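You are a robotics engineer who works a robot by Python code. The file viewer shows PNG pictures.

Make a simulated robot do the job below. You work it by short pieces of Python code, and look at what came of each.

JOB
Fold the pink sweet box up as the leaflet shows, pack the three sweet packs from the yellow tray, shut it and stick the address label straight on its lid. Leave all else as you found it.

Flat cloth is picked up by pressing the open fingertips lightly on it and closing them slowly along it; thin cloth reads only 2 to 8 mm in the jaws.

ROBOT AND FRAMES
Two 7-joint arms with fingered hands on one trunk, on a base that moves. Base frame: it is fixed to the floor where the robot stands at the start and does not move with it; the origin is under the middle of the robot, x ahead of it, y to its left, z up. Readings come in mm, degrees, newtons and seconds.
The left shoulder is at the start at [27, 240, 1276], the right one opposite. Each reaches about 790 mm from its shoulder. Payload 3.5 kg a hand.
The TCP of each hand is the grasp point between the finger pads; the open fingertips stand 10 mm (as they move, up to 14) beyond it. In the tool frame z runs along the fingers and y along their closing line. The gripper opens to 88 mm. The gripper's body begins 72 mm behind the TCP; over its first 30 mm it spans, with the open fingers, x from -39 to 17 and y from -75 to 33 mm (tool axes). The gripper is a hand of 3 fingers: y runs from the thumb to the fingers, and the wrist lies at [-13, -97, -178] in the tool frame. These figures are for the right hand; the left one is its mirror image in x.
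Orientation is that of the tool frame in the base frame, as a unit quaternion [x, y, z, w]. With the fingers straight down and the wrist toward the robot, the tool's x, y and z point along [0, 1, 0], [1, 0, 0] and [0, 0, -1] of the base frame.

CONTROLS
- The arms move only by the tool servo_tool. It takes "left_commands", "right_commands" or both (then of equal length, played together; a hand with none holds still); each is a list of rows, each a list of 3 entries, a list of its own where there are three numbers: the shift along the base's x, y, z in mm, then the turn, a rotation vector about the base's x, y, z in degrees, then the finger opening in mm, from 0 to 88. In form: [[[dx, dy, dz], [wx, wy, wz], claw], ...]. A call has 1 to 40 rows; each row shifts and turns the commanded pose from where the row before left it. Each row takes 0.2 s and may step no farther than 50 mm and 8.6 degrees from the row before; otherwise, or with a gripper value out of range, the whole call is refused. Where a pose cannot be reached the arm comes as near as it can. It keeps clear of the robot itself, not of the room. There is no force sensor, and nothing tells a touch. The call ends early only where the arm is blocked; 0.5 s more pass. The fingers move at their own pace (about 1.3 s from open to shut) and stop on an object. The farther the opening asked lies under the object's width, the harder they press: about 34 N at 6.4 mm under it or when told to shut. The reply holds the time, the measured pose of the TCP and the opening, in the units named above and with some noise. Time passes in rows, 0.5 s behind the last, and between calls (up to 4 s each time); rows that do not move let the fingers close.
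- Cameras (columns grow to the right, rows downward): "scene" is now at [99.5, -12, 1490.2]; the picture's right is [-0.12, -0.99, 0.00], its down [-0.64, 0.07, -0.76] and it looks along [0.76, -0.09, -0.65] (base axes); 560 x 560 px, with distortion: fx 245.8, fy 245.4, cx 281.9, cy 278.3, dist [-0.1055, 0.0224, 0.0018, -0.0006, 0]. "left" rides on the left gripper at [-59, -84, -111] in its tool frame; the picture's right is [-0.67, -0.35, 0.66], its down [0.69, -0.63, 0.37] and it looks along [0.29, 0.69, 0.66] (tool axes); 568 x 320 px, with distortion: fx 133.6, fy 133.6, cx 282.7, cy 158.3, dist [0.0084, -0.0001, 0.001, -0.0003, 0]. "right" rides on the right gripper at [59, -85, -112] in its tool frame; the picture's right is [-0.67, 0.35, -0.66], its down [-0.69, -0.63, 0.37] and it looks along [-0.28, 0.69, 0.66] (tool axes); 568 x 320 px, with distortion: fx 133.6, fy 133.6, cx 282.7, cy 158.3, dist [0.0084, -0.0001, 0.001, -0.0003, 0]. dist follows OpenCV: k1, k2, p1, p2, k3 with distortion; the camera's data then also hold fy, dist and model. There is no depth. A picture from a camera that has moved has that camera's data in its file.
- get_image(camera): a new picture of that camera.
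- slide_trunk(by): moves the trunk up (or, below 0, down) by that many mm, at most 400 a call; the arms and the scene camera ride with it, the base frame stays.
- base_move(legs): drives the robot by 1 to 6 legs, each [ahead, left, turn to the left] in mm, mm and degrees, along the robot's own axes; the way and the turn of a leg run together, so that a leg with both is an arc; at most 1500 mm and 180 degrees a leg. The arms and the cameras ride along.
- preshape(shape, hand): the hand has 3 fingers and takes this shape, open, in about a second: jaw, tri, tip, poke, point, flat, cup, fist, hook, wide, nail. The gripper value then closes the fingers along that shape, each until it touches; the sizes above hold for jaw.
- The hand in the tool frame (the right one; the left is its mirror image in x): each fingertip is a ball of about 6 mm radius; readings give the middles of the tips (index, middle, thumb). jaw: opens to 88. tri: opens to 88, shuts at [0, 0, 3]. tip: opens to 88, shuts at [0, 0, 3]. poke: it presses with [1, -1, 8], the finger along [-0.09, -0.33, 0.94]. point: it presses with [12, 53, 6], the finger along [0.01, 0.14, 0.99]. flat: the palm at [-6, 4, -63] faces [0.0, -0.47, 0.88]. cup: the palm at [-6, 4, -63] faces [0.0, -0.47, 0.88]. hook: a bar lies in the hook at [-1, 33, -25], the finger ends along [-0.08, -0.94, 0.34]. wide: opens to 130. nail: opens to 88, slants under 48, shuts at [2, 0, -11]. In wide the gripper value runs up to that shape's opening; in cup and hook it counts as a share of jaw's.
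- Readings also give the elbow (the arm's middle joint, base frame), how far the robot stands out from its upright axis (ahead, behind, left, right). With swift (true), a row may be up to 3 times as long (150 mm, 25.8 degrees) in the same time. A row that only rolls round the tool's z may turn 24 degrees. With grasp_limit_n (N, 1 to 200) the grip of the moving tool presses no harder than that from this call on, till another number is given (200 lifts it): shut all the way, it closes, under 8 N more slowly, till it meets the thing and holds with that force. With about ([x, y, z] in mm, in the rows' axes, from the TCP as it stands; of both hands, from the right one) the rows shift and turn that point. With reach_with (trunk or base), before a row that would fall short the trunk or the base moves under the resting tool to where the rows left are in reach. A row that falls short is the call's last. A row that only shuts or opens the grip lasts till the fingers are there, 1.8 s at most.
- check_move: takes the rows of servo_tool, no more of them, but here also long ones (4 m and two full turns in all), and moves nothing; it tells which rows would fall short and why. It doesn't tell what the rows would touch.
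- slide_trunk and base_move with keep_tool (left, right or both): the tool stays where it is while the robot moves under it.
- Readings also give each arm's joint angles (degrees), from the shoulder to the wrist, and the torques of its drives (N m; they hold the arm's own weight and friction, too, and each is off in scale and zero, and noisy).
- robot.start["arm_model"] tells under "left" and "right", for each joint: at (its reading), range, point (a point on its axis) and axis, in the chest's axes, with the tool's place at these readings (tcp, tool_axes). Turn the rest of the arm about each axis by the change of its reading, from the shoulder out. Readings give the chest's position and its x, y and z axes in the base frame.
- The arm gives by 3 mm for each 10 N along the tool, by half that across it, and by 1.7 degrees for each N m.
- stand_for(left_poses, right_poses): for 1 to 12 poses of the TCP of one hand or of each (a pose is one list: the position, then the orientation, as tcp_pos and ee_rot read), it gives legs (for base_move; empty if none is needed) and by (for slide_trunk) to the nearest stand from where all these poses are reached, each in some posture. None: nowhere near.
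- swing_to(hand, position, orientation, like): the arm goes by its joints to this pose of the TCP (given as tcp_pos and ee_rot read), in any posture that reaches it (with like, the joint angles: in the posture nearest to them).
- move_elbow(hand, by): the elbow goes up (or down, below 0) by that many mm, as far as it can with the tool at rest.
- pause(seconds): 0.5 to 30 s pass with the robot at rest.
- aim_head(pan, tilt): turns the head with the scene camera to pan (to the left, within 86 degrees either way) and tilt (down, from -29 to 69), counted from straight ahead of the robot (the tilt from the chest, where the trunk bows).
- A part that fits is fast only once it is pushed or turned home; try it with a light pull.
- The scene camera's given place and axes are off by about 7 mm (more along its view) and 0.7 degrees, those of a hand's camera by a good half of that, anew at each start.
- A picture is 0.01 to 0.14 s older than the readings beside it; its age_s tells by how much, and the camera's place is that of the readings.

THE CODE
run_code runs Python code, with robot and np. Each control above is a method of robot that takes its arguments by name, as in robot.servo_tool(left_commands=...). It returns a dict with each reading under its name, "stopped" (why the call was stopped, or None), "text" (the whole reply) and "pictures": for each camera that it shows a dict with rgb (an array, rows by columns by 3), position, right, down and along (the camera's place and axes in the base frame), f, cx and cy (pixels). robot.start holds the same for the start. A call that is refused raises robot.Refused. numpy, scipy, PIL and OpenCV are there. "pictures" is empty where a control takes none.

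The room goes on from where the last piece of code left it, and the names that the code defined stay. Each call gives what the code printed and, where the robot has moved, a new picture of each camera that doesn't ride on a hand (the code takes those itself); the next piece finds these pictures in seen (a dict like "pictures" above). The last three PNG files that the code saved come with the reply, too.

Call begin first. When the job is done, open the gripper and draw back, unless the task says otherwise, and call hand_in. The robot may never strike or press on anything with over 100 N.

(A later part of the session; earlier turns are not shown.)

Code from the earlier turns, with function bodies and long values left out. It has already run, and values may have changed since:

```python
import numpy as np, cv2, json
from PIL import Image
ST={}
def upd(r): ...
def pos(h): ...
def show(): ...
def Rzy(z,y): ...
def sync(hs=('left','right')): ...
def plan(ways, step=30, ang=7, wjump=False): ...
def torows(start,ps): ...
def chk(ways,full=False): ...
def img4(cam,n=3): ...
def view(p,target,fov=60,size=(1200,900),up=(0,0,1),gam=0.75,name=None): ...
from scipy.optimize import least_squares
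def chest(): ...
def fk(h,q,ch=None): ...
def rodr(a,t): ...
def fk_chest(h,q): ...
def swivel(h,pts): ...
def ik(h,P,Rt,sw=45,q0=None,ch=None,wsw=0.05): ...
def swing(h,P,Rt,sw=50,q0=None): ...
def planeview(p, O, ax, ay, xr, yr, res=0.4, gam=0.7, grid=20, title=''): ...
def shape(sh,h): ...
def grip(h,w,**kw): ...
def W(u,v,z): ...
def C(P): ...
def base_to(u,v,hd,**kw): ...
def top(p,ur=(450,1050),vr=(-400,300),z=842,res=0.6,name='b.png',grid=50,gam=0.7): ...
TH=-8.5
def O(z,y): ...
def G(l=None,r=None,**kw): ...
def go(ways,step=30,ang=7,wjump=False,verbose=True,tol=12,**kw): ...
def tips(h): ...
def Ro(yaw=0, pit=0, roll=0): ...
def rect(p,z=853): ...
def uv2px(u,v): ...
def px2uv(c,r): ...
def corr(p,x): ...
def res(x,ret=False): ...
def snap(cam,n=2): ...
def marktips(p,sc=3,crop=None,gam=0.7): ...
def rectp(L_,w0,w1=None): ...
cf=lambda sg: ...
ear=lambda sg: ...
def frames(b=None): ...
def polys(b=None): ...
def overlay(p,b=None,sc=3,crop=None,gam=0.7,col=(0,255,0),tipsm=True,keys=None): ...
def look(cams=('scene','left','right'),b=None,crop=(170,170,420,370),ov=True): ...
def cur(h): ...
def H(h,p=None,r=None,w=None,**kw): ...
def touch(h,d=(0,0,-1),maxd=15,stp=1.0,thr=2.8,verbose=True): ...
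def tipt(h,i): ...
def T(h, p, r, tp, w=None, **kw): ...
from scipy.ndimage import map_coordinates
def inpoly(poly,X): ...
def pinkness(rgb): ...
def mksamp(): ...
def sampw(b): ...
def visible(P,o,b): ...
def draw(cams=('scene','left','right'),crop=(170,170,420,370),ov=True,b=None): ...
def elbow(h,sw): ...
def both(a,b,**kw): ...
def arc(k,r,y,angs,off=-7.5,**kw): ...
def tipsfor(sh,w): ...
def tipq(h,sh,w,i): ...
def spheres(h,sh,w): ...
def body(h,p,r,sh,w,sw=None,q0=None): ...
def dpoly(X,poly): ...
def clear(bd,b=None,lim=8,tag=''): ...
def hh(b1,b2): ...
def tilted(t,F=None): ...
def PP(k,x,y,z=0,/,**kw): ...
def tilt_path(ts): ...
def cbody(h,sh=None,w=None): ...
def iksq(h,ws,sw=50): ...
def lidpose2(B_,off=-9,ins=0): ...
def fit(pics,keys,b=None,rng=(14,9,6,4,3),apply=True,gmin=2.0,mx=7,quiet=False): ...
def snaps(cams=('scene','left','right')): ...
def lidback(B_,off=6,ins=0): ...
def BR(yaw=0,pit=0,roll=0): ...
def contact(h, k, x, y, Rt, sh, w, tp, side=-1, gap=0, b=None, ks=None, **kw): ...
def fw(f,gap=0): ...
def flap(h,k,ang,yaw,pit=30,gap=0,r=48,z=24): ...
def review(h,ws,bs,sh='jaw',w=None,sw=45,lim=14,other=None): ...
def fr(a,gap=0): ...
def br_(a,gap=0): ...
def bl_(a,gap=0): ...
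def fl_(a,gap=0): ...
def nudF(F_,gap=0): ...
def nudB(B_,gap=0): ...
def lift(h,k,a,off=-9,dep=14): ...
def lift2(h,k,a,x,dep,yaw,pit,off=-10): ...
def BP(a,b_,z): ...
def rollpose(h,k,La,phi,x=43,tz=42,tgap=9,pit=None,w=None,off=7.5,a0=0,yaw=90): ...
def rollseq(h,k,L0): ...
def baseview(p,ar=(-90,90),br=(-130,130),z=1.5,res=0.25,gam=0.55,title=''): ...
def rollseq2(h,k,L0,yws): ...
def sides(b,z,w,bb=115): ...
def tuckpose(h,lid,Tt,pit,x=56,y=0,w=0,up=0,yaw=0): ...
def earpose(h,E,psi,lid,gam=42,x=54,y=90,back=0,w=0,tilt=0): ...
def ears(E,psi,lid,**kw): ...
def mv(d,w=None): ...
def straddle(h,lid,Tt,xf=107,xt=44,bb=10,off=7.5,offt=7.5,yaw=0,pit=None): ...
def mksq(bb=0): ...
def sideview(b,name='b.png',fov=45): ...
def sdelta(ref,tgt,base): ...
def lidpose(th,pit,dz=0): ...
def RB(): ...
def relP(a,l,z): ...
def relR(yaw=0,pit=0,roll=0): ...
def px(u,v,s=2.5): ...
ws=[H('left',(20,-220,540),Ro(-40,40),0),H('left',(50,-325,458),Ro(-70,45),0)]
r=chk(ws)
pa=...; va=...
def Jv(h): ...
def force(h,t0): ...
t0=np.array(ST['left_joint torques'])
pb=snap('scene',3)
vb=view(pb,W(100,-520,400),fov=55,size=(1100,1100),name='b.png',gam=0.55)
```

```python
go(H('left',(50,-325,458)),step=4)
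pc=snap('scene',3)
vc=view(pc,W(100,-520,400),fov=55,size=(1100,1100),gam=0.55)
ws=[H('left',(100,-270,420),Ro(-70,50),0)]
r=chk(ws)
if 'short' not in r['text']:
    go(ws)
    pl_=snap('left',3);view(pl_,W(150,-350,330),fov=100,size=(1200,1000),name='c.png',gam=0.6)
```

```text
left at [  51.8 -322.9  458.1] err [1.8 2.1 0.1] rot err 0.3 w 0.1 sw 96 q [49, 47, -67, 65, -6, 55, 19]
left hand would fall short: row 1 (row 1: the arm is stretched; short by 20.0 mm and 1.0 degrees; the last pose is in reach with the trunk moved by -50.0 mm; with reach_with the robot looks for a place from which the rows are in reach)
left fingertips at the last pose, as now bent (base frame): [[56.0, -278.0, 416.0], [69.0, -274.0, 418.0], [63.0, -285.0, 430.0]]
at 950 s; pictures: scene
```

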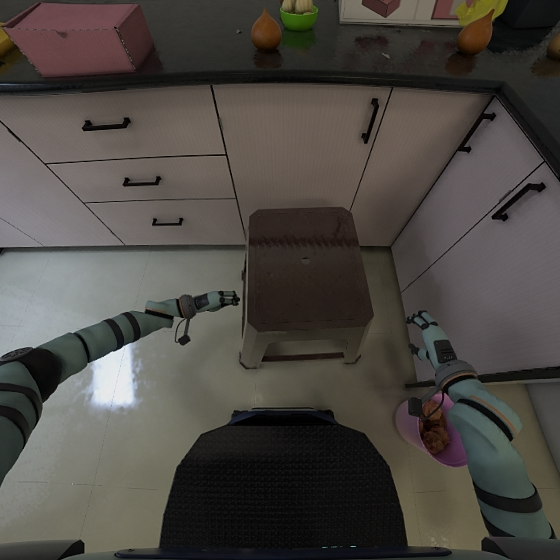

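```python
go(H('left',(50,-334,450)),step=4);go(H('left',(50,-338,452)),step=2)
t0=np.array(ST['left_joint torques'])
go(H('left',(50,-345,452)),step=2)
p_=np.array([50,-345,452.])
for k in range(12):
    p_=p_+[0,-1.3,1.8]
    go(H('left',p_),verbose=False,tol=20)
    F=force('left',t0);e=C(pos('left'))-p_
    print(p_.round(1),'err',e.round(1),'F',F.round(1),'tip',tips('left')[2].round(1))
    if np.linalg.norm(F)>27: break
pb=snap('scene',3)
vb=view(pb,W(100,-520,400),fov=55,size=(1100,1100),gam=0.55)
Image.fromarray(np.stack([vc['rgb'][...,1],vb['rgb'][...,1],vb['rgb'][...,1]],-1)).save('a.png')
go(H('left',(50,-320,460)),step=4)
```

```text
left at [  52.5 -332.3  451.4] err [2.5 1.7 1.4] rot err 0.3 w 0.1 sw 95 q [49, 44, -67, 62, -6, 55, 19]
left at [  52.4 -335.9  451.3] err [ 2.4  2.1 -0.7] rot err 0.2 w 0.1 sw 94 q [49, 44, -67, 63, -6, 54, 19]
left at [  51.2 -341.4  454. ] err [1.2 3.6 2. ] rot err 0.4 w 0.1 sw 93 q [49, 44, -67, 64, -6, 53, 19]
[  50.  -346.3  453.8] err [0.5 3.9 1.2] F [ 1.3 -6.  -2.6] tip [  55.  -347.8  468.4]
[  50.  -347.6  455.6] err [ 1.   5.1 -0.1] F [ 2.7 -8.4 -0.5] tip [  55.5 -348.   468.9]
[  50.  -348.9  457.4] err [ 1.9  7.5 -0.3] F [  0.8 -10.5   0.5] tip [  56.1 -346.5  468.8]
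[  50.  -350.2  459.2] err [0.6 7.7 0.1] F [  2.1 -13.3  -0.3] tip [  54.8 -347.7  471. ]
[  50.  -351.5  461. ] err [1.5 7.7 0.1] F [  2.3 -15.4   0.1] tip [  55.7 -348.8  472.3]
[  50.  -352.8  462.8] err [ 1.6  8.3 -1.1] F [  2.1 -17.5   0.3] tip [  56.  -348.9  472. ]
[  50.  -354.1  464.6] err [ 2.2  8.9 -3. ] F [  4.7 -18.8   1.2] tip [  56.7 -349.6  471.9]
[  50.  -355.4  466.4] err [ 2.8 10.2 -1.8] F [  6.1 -22.1   0.4] tip [  56.1 -349.2  474. ]
[  50.  -356.7  468.2] err [-0.9 11.6 -1. ] F [  3.3 -23.4   0.6] tip [  53.7 -349.   475.2]
[  50. -358.  470.] err [ 0.9 12.  -2.6] F [  2.8 -23.6   1.3] tip [  55.6 -349.9  475.4]
[  50.  -359.3  471.8] err [-0.1 12.  -0.7] F [  3.9 -27.7   0.5] tip [  54.1 -351.2  477.9]
left at [  51.  -320.4  460.9] err [ 1.  -0.4  0.9] rot err 0.3 w 0.1 sw 96 q [48, 47, -67, 65, -6, 55, 19]
at 962 s; pictures: scene, a.png
```

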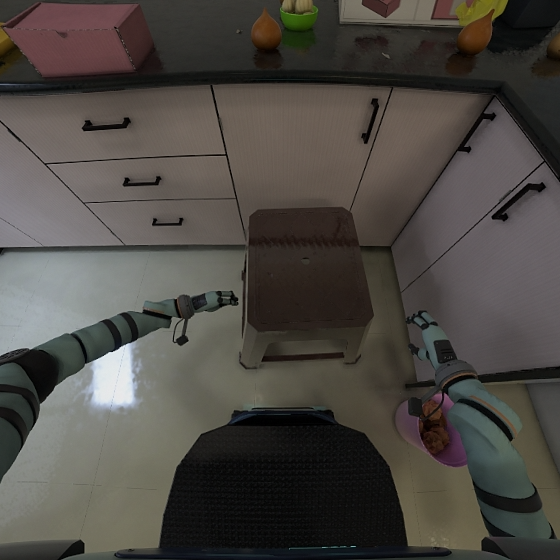

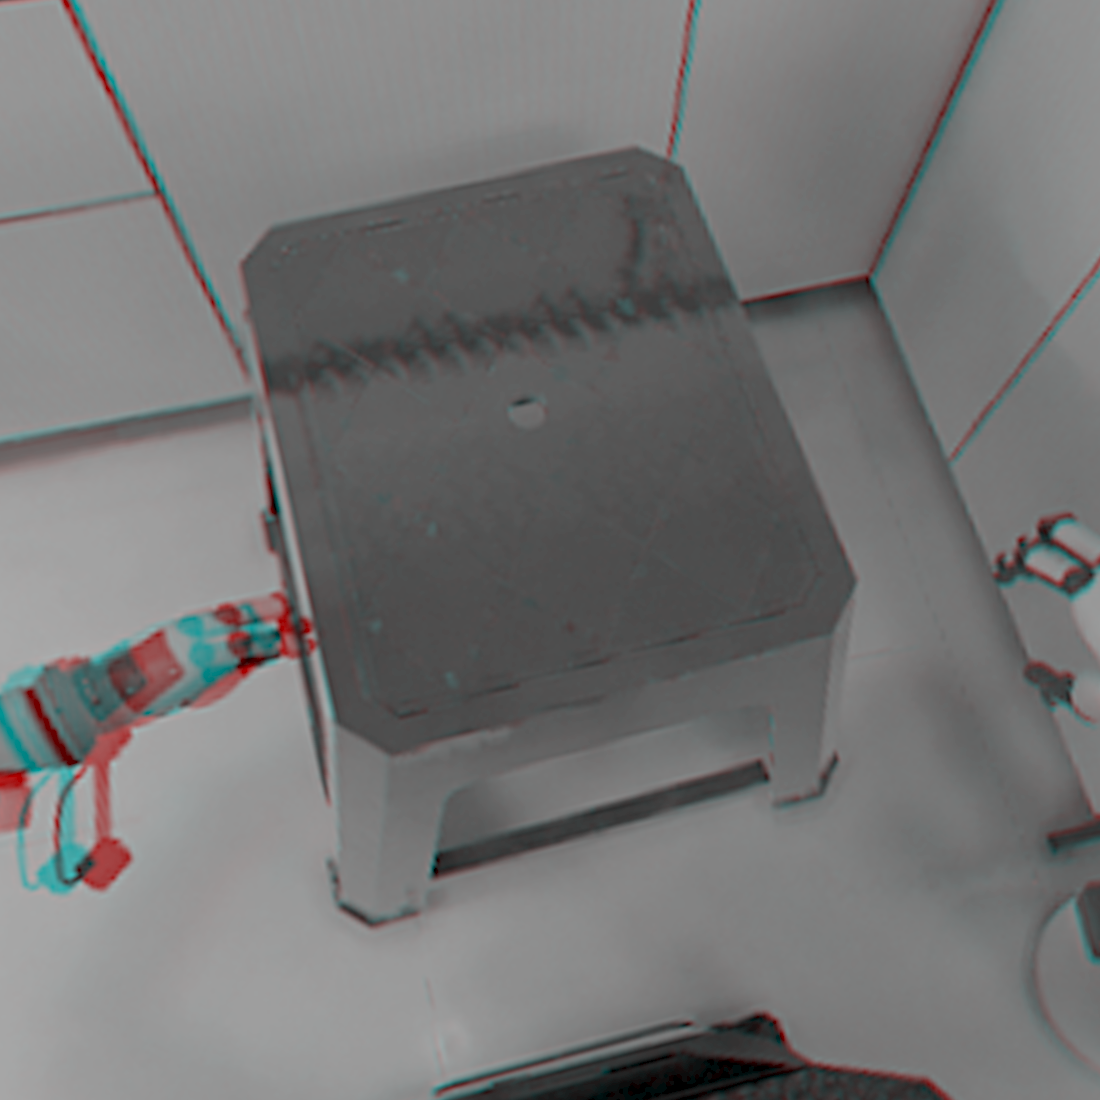

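```python
pd=snap('scene',4)
def flow(pA,pB,box):
    x0,y0,x1,y1=box
    a=cv2.GaussianBlur(pA['rgb'].astype(np.float32).mean(2),(0,0),0.8);b=cv2.GaussianBlur(pB['rgb'].astype(np.float32).mean(2),(0,0),0.8)
    Y,X=np.mgrid[y0:y1,x0:x1]
    f=lambda d:(map_coordinates(b,[Y+d[1],X+d[0]],order=3)*(1+d[2])+d[3]-a[Y,X]).ravel()
    return least_squares(f,[0.01,0.01,0,0],diff_step=None,x_scale=[1,1,.01,1]).x[:2].round(2)
boxes=dict(drawerX=(205,150,240,175),drawer2=(215,190,243,215),handle=(360,95,385,150),h2=(145,212,190,232),corner=(378,232,402,258),stoolFL=(246,204,268,222),stoolFR=(335,203,358,222),hole=(297,253,316,268),stoolRR=(358,305,378,335),footL=(236,350,262,374),footR=(340,350,366,368),bucket=(392,400,412,440),cab=(400,375,420,392))
for k,bx in boxes.items(): print(k,'loaded',flow(pc,pb,bx),'after-before',flow(pa,pd,bx))
```

```text
drawerX loaded [ 0.5 -0.2] after-before [0. 0.]
drawer2 loaded [ 0.3 -0.1] after-before [ 0. -0.]
handle loaded [0.8 0.1] after-before [0. 0.]
h2 loaded [ 0.  -0.3] after-before [ 0. -0.]
corner loaded [0.  0.1] after-before [0. 0.]
stoolFL loaded [ 0.1 -0. ] after-before [0. 0.]
stoolFR loaded [0.3 0. ] after-before [0. 0.]
hole loaded [0. 0.] after-before [-0.  0.]
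stoolRR loaded [0.3 0.1] after-before [0. 0.]
footL loaded [-0. -0.] after-before [0. 0.]
footR loaded [ 0. -0.] after-before [-0. -0.]
bucket loaded [ 0. -0.] after-before [0. 0.]
cab loaded [0. 0.] after-before [0. 0.]
at 965 s; pictures: none, as the robot has not moved
```

```python
ws=[H('left',(5,-320,452),Ro(-75,58),0)]
r=chk(ws)
if 'short' not in r['text']:
    go(ws,step=10)
    pc=snap('scene',3)
    go(H('left',(5,-337,452)),step=3)
    t0=np.array(ST['left_joint torques'])
    p_=np.array([5,-345,452.]);go(H('left',p_),step=3)
    for k in range(9):
        p_=p_+[0,-2.6,2.2]
        go(H('left',p_),verbose=False,tol=28)
        F=force('left',t0);e=C(pos('left'))-p_
        print(p_.round(1),'err',e.round(1),'F',F.round(1),'tip',tips('left')[2].round(1))
        if np.linalg.norm(F)>34: break
    pb=snap('scene',1)
    go(H('left',(5,-315,460)),step=6)
    pd=snap('scene',3)
    vc=view(pc,W(100,-520,400),fov=55,size=(1100,1100),gam=0.55)
    for p__,nm in((pb,'a.png'),(pd,'b.png')):
        vb=view(p__,W(100,-520,400),fov=55,size=(1100,1100),gam=0.55)
        Image.fromarray(np.stack([vc['rgb'][...,1],vb['rgb'][...,1],vb['rgb'][...,1]],-1)).save(nm)
```

```text
every row is in reach
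left fingertips at the last pose, as now bent (base frame): [[-46.0, -319.0, 449.0], [-33.0, -312.0, 448.0], [-39.0, -320.0, 464.0]]
left at [   6.6 -318.4  451.5] err [ 1.6  1.6 -0.5] rot err 0.3 w 0.1 sw 98 q [45, 40, -67, 52, -14, 82, 5]
left at [   6.1 -335.3  450.7] err [ 1.1  1.7 -1.3] rot err 0.4 w 0.1 sw 95 q [45, 39, -66, 53, -14, 79, 6]
left at [   5.9 -343.   452.1] err [0.9 2.  0.1] rot err 0.4 w 0.1 sw 93 q [45, 39, -66, 54, -13, 78, 6]
[   5.  -347.6  454.2] err [ 1.7  3.  -0.5] F [ 0.7 -4.1  0. ] tip [   8.7 -347.2  468.8]
[   5.  -350.2  456.4] err [ 0.3  3.5 -0.9] F [ 0.8 -8.  -0.6] tip [   8.4 -348.9  471. ]
[   5.  -352.8  458.6] err [ 0.2  6.7 -1.6] F [  1.5 -11.8   0.3] tip [   8.3 -348.3  472.5]
[   5.  -355.4  460.8] err [ 0.5  8.7 -1.9] F [  1.6 -16.8   0.7] tip [   8.6 -348.9  474.4]
[   5. -358.  463.] err [ 0.6 10.2 -2.5] F [  2.1 -22.5   0.6] tip [   9.3 -350.1  476.5]
[   5.  -360.6  465.2] err [-0.4 11.7 -1.1] F [  5.3 -26.1   0.9] tip [   8.4 -351.7  478. ]
[   5.  -363.2  467.4] err [ 0.1 13.6 -1.3] F [  8.  -31.9   0.2] tip [   9.4 -351.1  481. ]
[   5.  -365.8  469.6] err [-0.4 16.5 -2.6] F [  6.  -37.6   0.1] tip [   8.9 -350.8  481.9]
left at [   5.3 -314.3  459.5] err [ 0.3  0.7 -0.5] rot err 0.2 w 0.1 sw 98 q [44, 42, -66, 54, -15, 81, 6]
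at 982 s; pictures: scene, a.png, b.png
```

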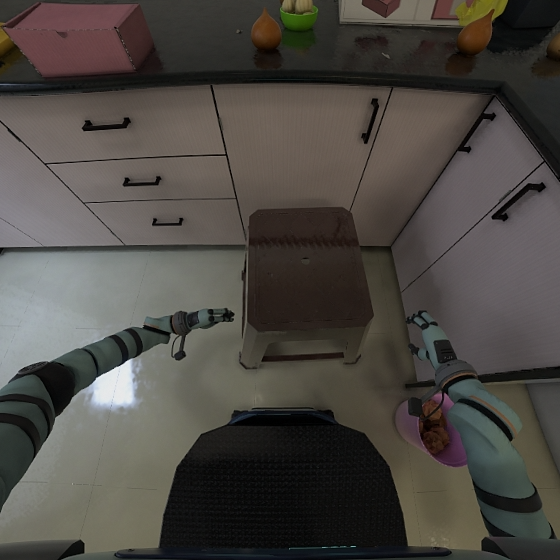

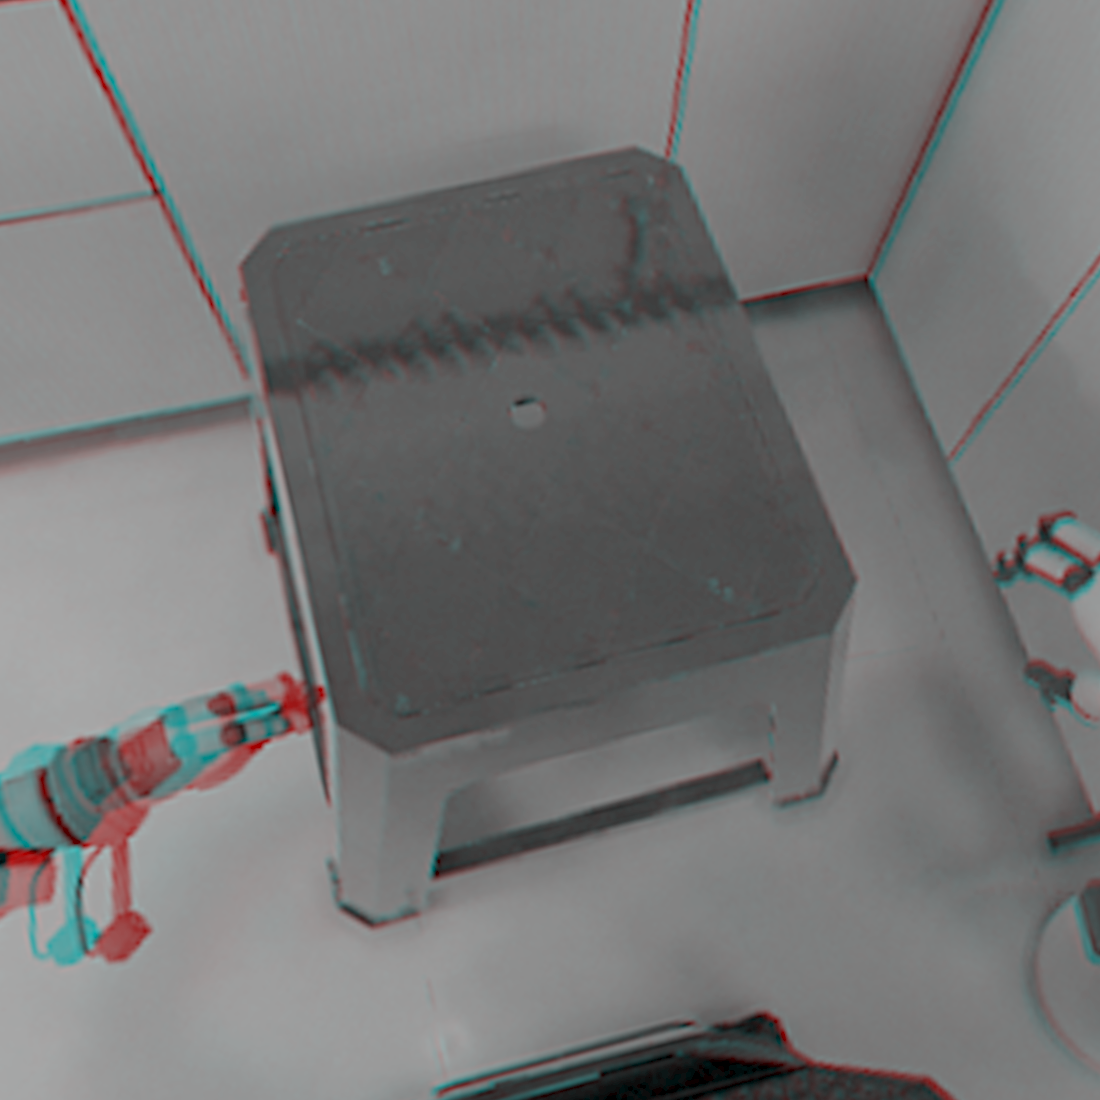

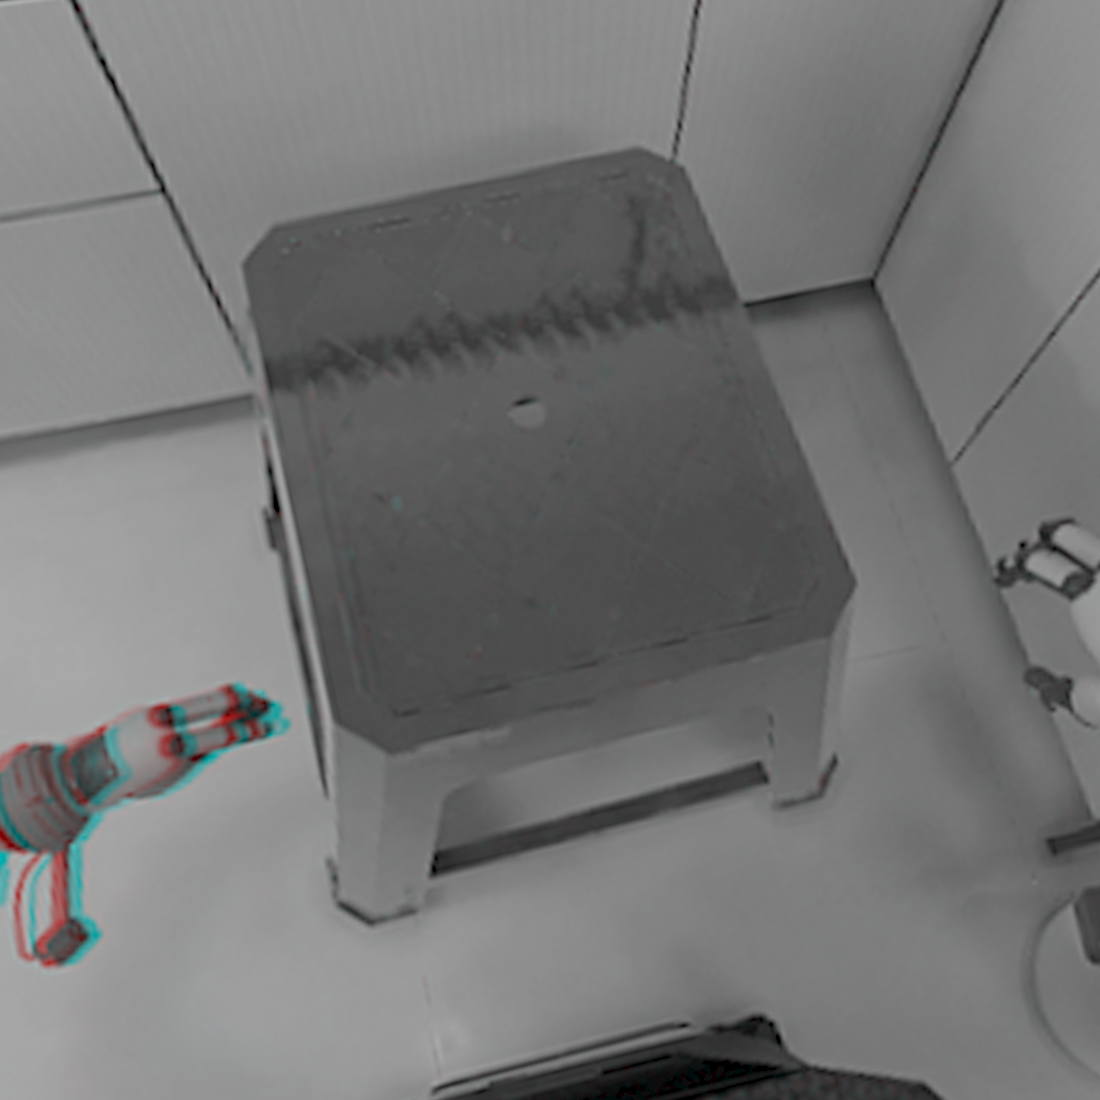

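```python
ws=[H('left',(0,-230,600),Ro(-30,40),20),G(l=((0,-190,700),Ro(0,35),20),r=((-10,-720,700),Ro(0,35),20))]
r=chk(ws)
if 'short' not in r['text']: go(ws)
def shl():
    c,A=chest();Rb_,o=RB()
    s=[Rb_.inv().apply(c+A@[38.7,sg*239.4,1.3]-o) for sg in(1,-1)]
    print('travel',ST['trunk travel left (down, up)'],'chest',Rb_.inv().apply(c-o).round(),'shoulders',np.round(s).tolist(),'bow %.1f'%np.degrees(np.arcsin(-A[2,0])),'out',ST['stands out'])
shl()
for by in(-60,60,60,60,60):
    upd(robot.slide_trunk(by=by));sync();shl()
```

```text
left hand would fall short: row 2 (row 2: joint 4 at its end (1 is at the shoulder); short by 26.0 mm and 7.0 degrees; the last pose is in reach with the trunk moved by 50.0 mm; with reach_with the robot looks for a place from which the rows are in reach)
right hand would fall short: row 2 (row 2: joint 4 at its end (1 is at the shoulder); short by 104.0 mm and 10.0 degrees; the last pose is in reach with the trunk moved by 50.0 mm; with reach_with the robot looks for a place from which the rows are in reach)
left fingertips at the last pose, as now bent (base frame): [[-31.0, -192.0, 696.0], [-33.0, -178.0, 697.0], [-17.0, -187.0, 715.0]]
right fingertips at the last pose, as now bent (base frame): [[-90.0, -709.0, 712.0], [-92.0, -722.0, 713.0], [-134.0, -706.0, 682.0]]
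travel [-50.0, 404.0] chest [ 96.   4. 948.] shoulders [[132.0, 243.0, 933.0], [131.0, -235.0, 933.0]] bow 24.6 out [492.0, 257.0, 459.0, 388.0]
travel [0.0, 455.0] chest [126.   2. 883.] shoulders [[160.0, 242.0, 865.0], [159.0, -237.0, 865.0]] bow 31.0 out [491.0, 257.0, 491.0, 388.0]
travel [-60.0, 395.0] chest [ 92.   3. 960.] shoulders [[128.0, 243.0, 946.0], [128.0, -236.0, 946.0]] bow 23.5 out [491.0, 257.0, 449.0, 382.0]
travel [-120.0, 335.0] chest [  58.    3. 1032.] shoulders [[96.0, 243.0, 1022.0], [95.0, -236.0, 1022.0]] bow 17.0 out [492.0, 257.0, 396.0, 379.0]
travel [-180.0, 275.0] chest [  31.    3. 1100.] shoulders [[70.0, 243.0, 1094.0], [69.0, -236.0, 1094.0]] bow 11.5 out [507.0, 257.0, 387.0, 377.0]
travel [-240.0, 215.0] chest [   8.    3. 1163.] shoulders [[47.0, 243.0, 1159.0], [46.0, -236.0, 1159.0]] bow 7.2 out [518.0, 257.0, 388.0, 377.0]
at 991 s; pictures: scene
```

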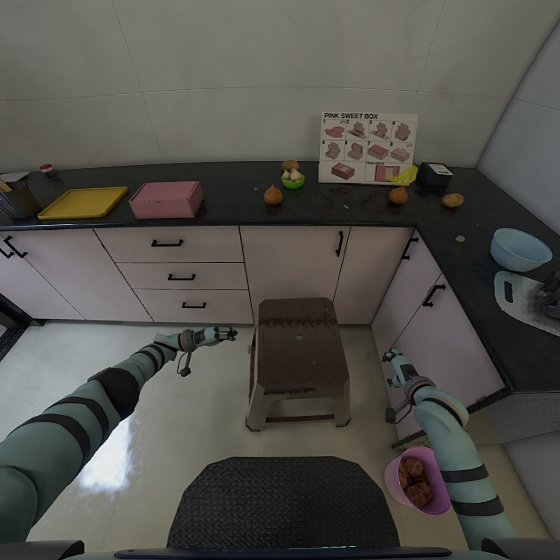

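```python
show()
upd(robot.slide_trunk(by=112));sync()
upd(robot.base_move(legs=[[-300,60,0]]));sync()
def home(z=950,a=400,l=280):
    ws=[{'left':(relP(a,l,z),relR(0,30),20),'right':(relP(a,-l,z),relR(0,30),20)}]
    r=chk(ws)
    if 'short' not in r['text']: go(ws,step=40)
    else: raise RuntimeError('home short')
home();elbow('left',25);elbow('right',25);show()
```

```text
left [ -14.7 -315.3  731. ] y [-0.07, -0.51, 0.86] z [0.17, -0.85, -0.49] w 0.1 jaw q [44.5, 21.2, -50.5, 15.2, -44.4, 105.5, 3.7] elb [-229.6, -120.3, 943.9]
right [-191.4 -707.   749.4] y [0.94, -0.13, 0.31] z [0.31, -0.04, -0.95] w 41.2 jaw q [-16.1, 15.6, -3.9, 121.7, 19.4, -49.6, 22.4] elb [-626.6, -682.9, 882.2]
t 991.3 base [-529.3, -379.5, -8.5] chest [-521.2, -377.4, 1162.9]
every row is in reach
left fingertips at the last pose, as now bent (base frame): [[-384.0, -58.0, 946.0], [-385.0, -43.0, 947.0], [-369.0, -54.0, 963.0]]
right fingertips at the last pose, as now bent (base frame): [[-440.0, -606.0, 961.0], [-441.0, -619.0, 962.0], [-486.0, -603.0, 935.0]]
left at [-369.4 -108.   949. ] err [-1.1  0.9 -1. ] rot err 0.3 w 5.2 sw 51 q [-13, 40, -16, 128, 2, -49, 61]
right at [-369.5 -669.3  951.5] err [ 0.7 -0.4  1.5] rot err 0.1 w 20.3 sw 21 q [-16, 15, -2, 128, 18, -49, 23]
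left swivel now 29 [-1.8 -0.1 -1.1]
right swivel now 23 [ 2.  -0.2  0.8]
left [-382.1  -52.8  949. ] y [0.86, -0.13, 0.5] z [0.49, -0.08, -0.87] w 5.3 jaw q [-16.2, 21.4, -4.5, 127.2, 16.0, -47.6, 30.4] elb [-817.0, 78.1, 1002.9]
right [-463.1 -607.3  950.8] y [0.86, -0.13, 0.5] z [0.49, -0.08, -0.87] w 20.3 jaw q [-16.1, 17.4, -3.5, 127.6, 16.3, -49.0, 26.7] elb [-919.6, -586.6, 996.0]
t 1003.9 base [-818.0, -269.5, -8.7] chest [-838.6, -268.5, 1277.3]
at 1004 s; pictures: scene
```

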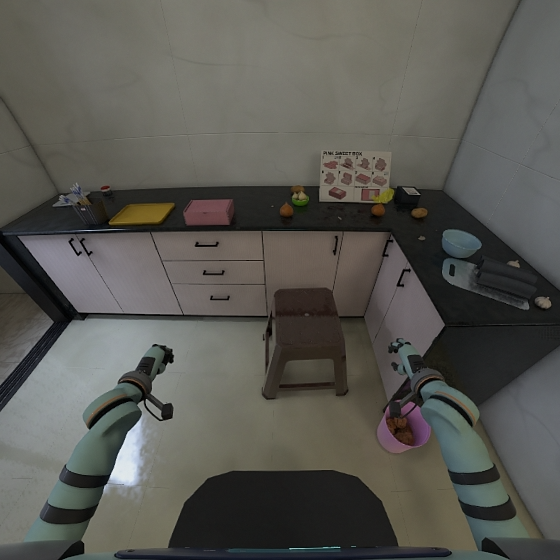

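```python
print(ST['left_fingertips'])
grip('left',70);print(ST['left_width'],ST['left_fingertips'])
grip('left',20);print(ST['left_width'],ST['left_fingertips'])
upd(robot.base_move(legs=[[0,0,-150]]));sync()
x,y,h0=ST['robot x, y, heading'];print(C([x,y,0]),h0-TH)
upd(robot.aim_head(pan=0,tilt=30));p=snap('scene',3)
Image.fromarray((255*(p['rgb']/255.)**0.7).astype(np.uint8)).resize((1400,1400),Image.LANCZOS).save('a.png')
```

```text
[[-3.5, -2.7, -3.1], [8.3, -6.7, -5.6], [0.2, 15.5, -9.1]]
68.4 [[-5.0, 41.3, 2.9], [9.3, 39.9, 2.4], [-0.1, -41.7, 2.3]]
18.4 [[-5.0, 13.7, 3.2], [8.4, 14.2, 3.5], [-0.1, -13.1, 1.6]]
[-768.9 -391.5    0. ] -150.2
at 1017 s; pictures: scene, a.png
```

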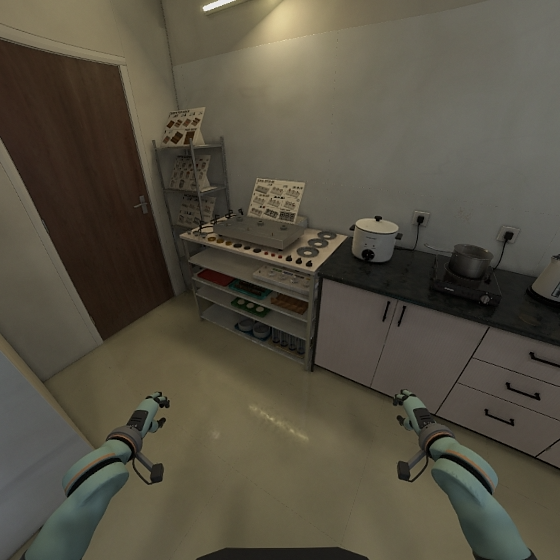

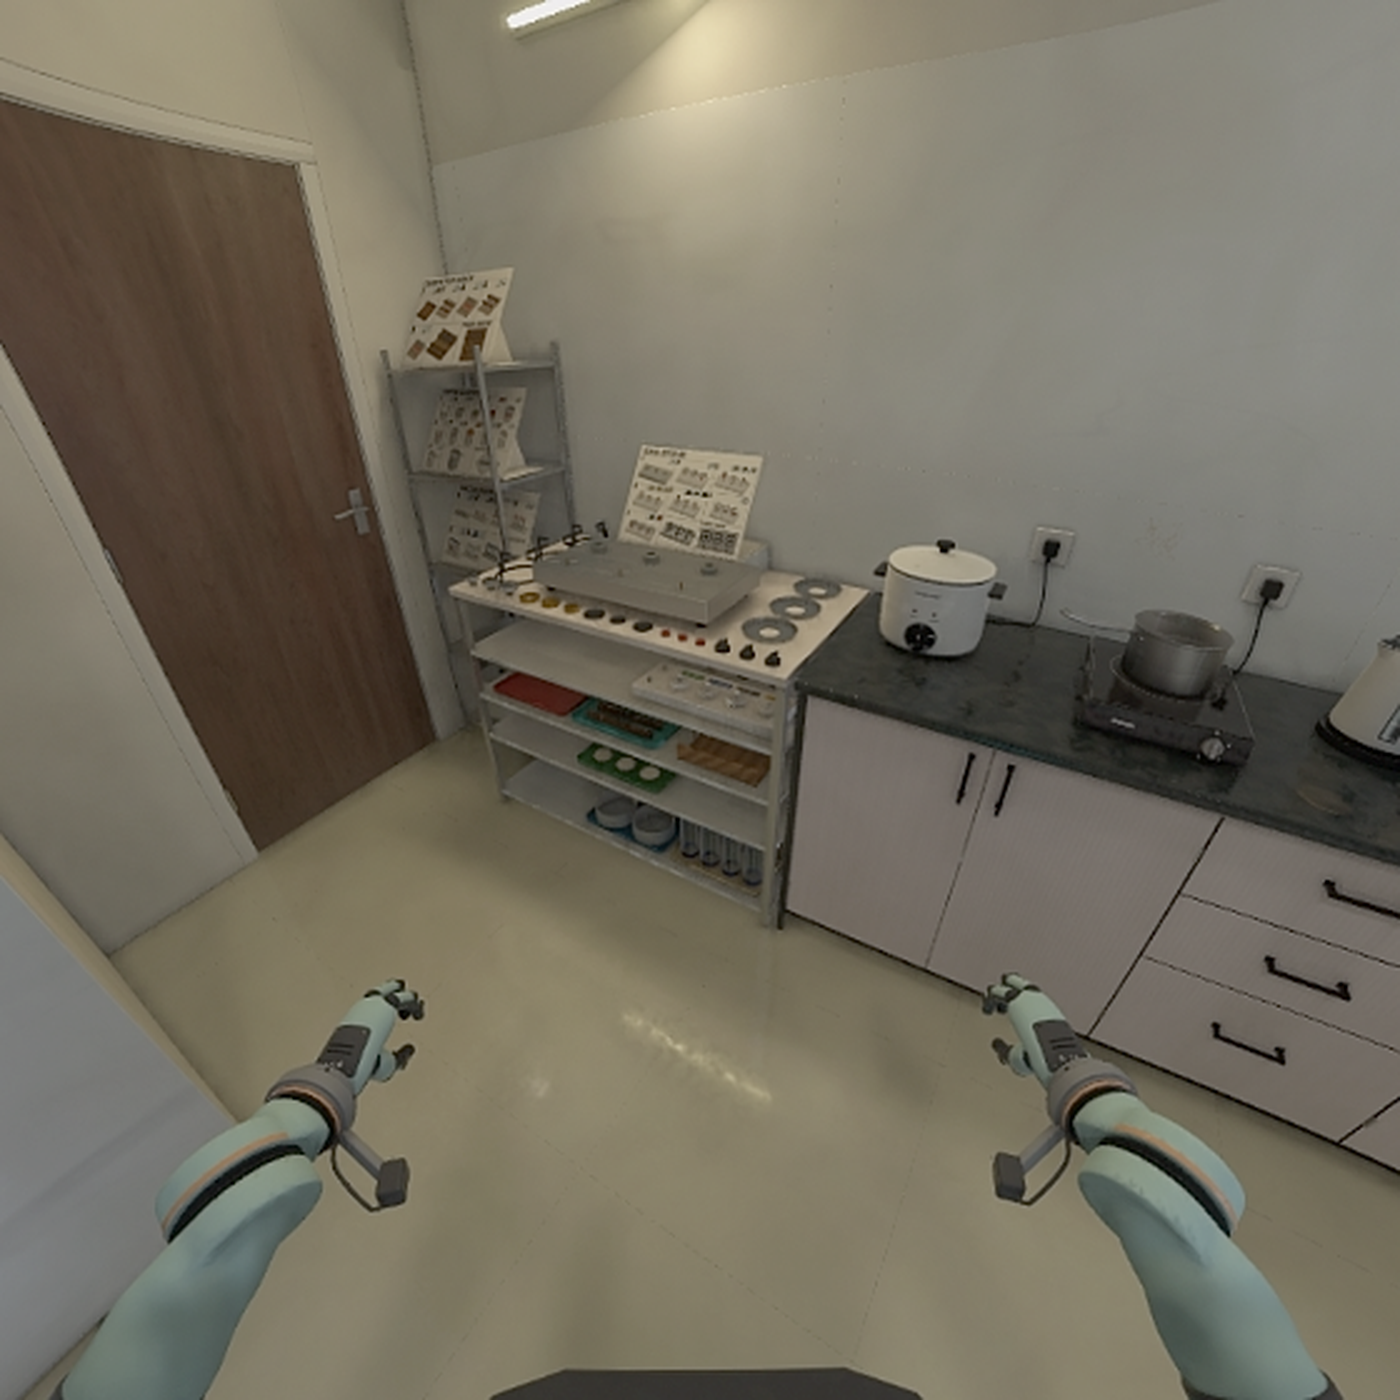

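```python
upd(robot.aim_head(pan=-70,tilt=28));p=snap('scene',3)
Image.fromarray((255*(p['rgb']/255.)**0.7).astype(np.uint8)).resize((1400,1400),Image.LANCZOS).save('a.png')
upd(robot.base_move(legs=[[550,350,0],[0,0,-20]]));sync()
x,y,h0=ST['robot x, y, heading'];print(C([x,y,0]),h0-TH)
upd(robot.aim_head(pan=15,tilt=40));p=snap('scene',4)
view(p,W(-2100,-1350,600),fov=65,size=(1400,1300),name='b.png',gam=0.7);
```

```text
[-1069.   -970.8     0. ] -169.8
at 1025 s; pictures: scene, a.png, b.png
```

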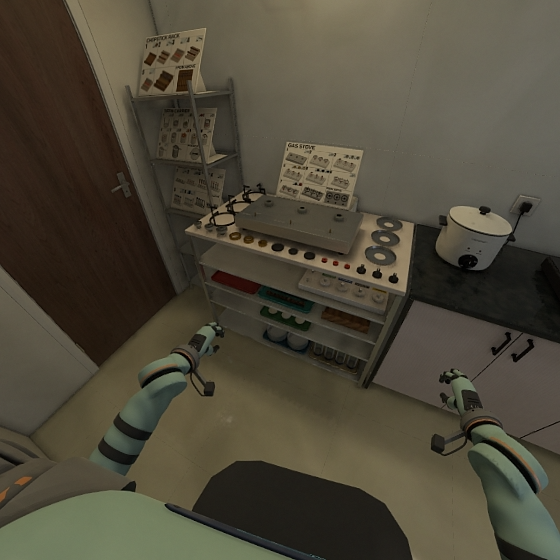

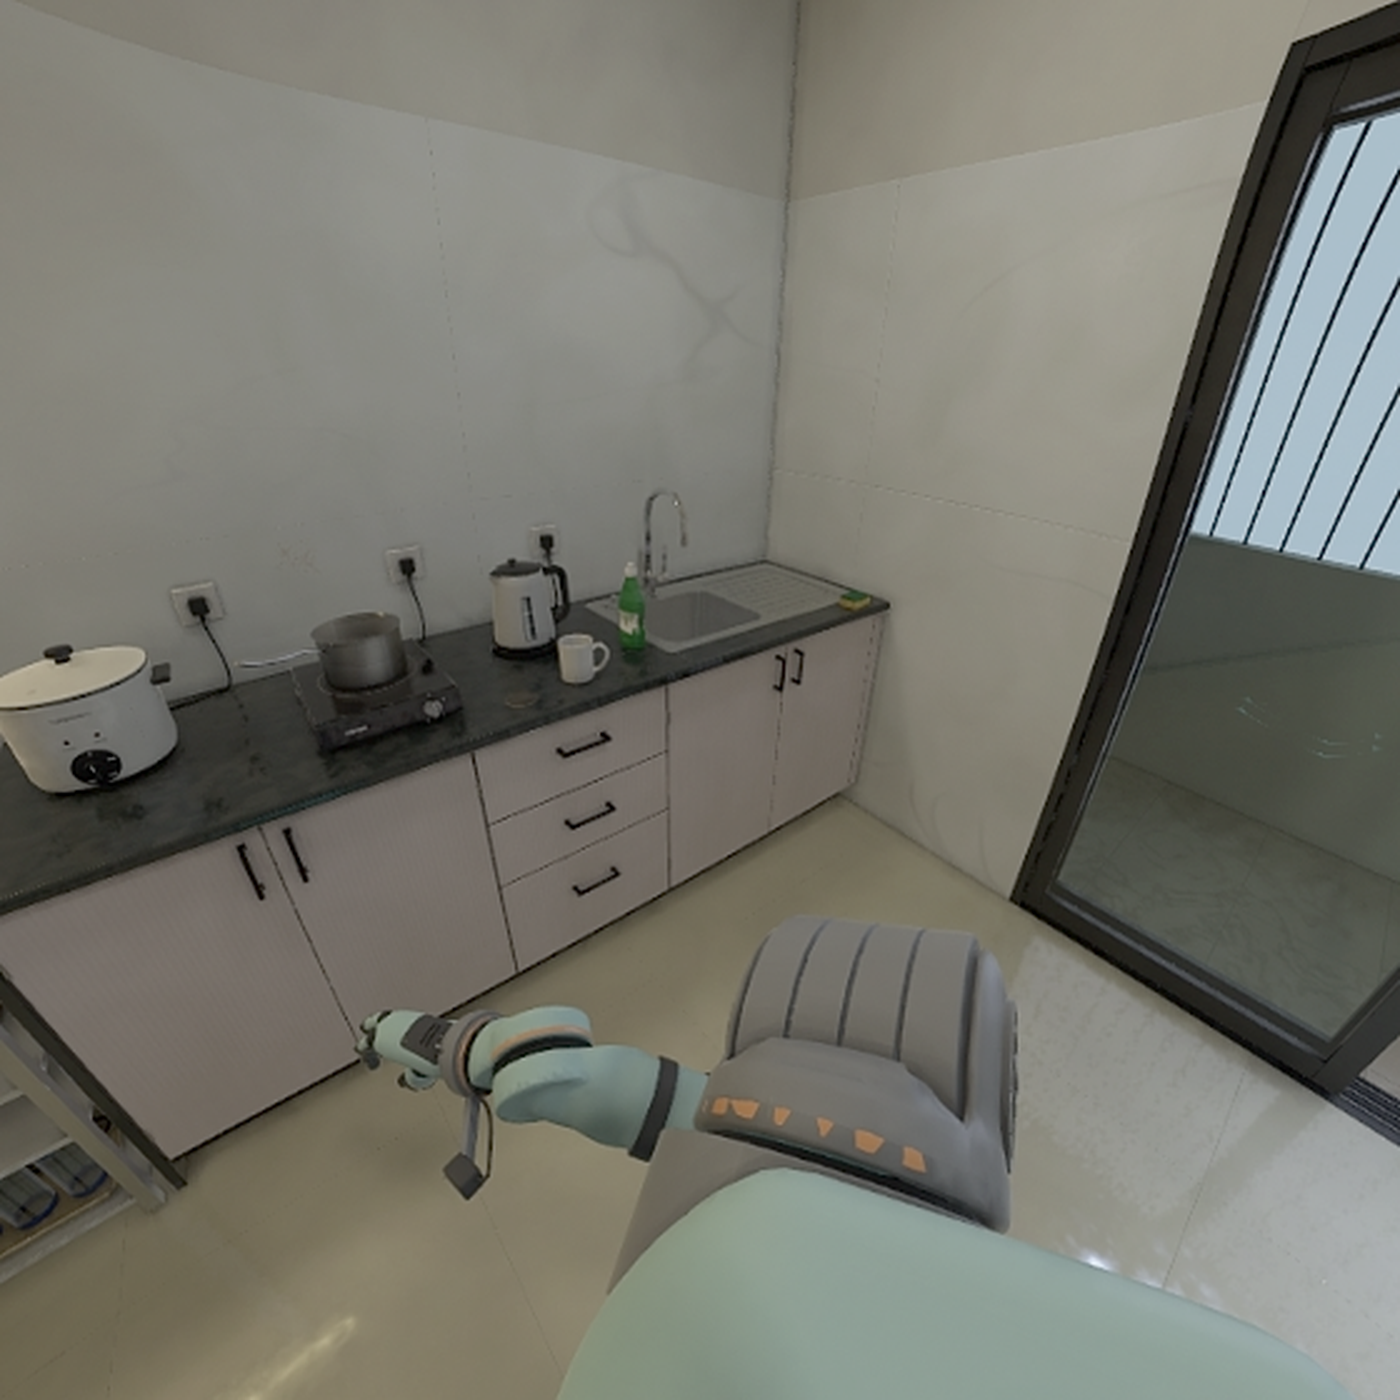

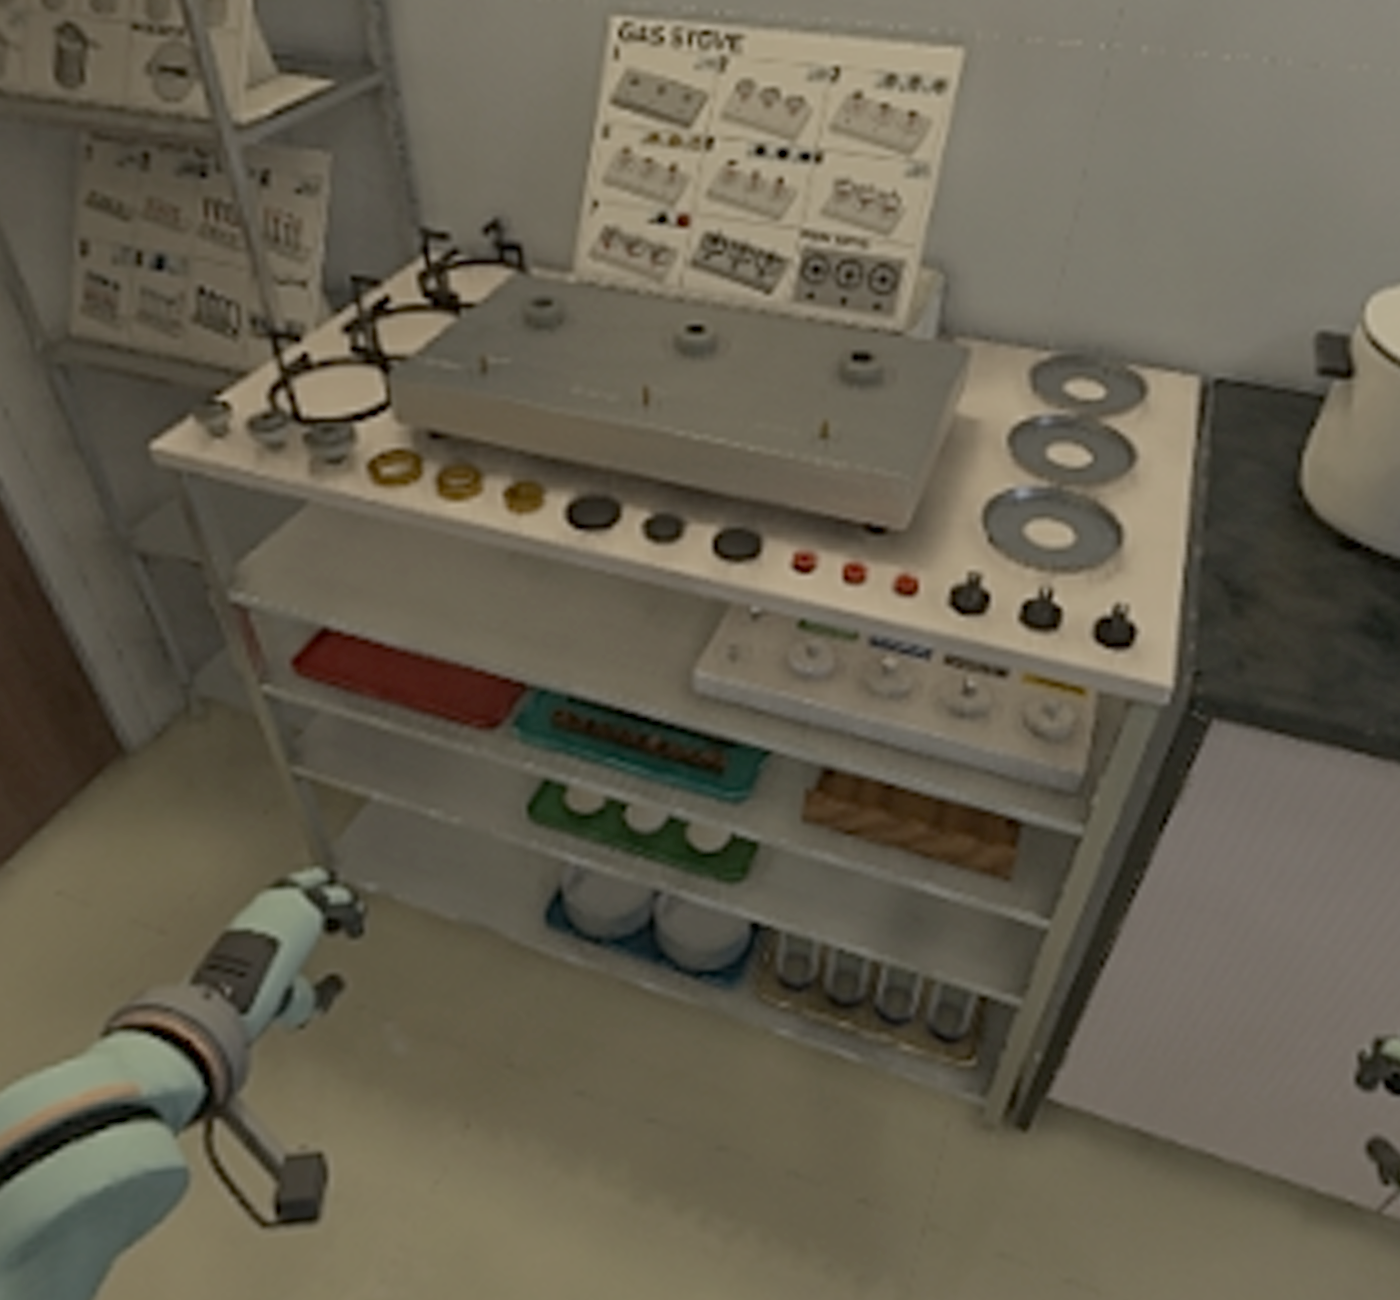

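```python
upd(robot.base_move(legs=[[150,180,0],[0,0,-10]]));sync()
upd(robot.slide_trunk(by=-280));sync()
x,y,h0=ST['robot x, y, heading'];print(C([x,y,0]),h0-TH)
upd(robot.aim_head(pan=0,tilt=20));SH1=snap('scene',4)
view(SH1,W(-2100,-1350,500),fov=62,size=(1400,1100),name='b.png',gam=0.6);
view(SH1,W(-2100,-1100,500),fov=28,size=(1400,1000),name='a.png',gam=0.55);
```

```text
[-1184.4 -1170.7     0. ] 180.3
at 1033 s; pictures: scene, b.png, a.png
```

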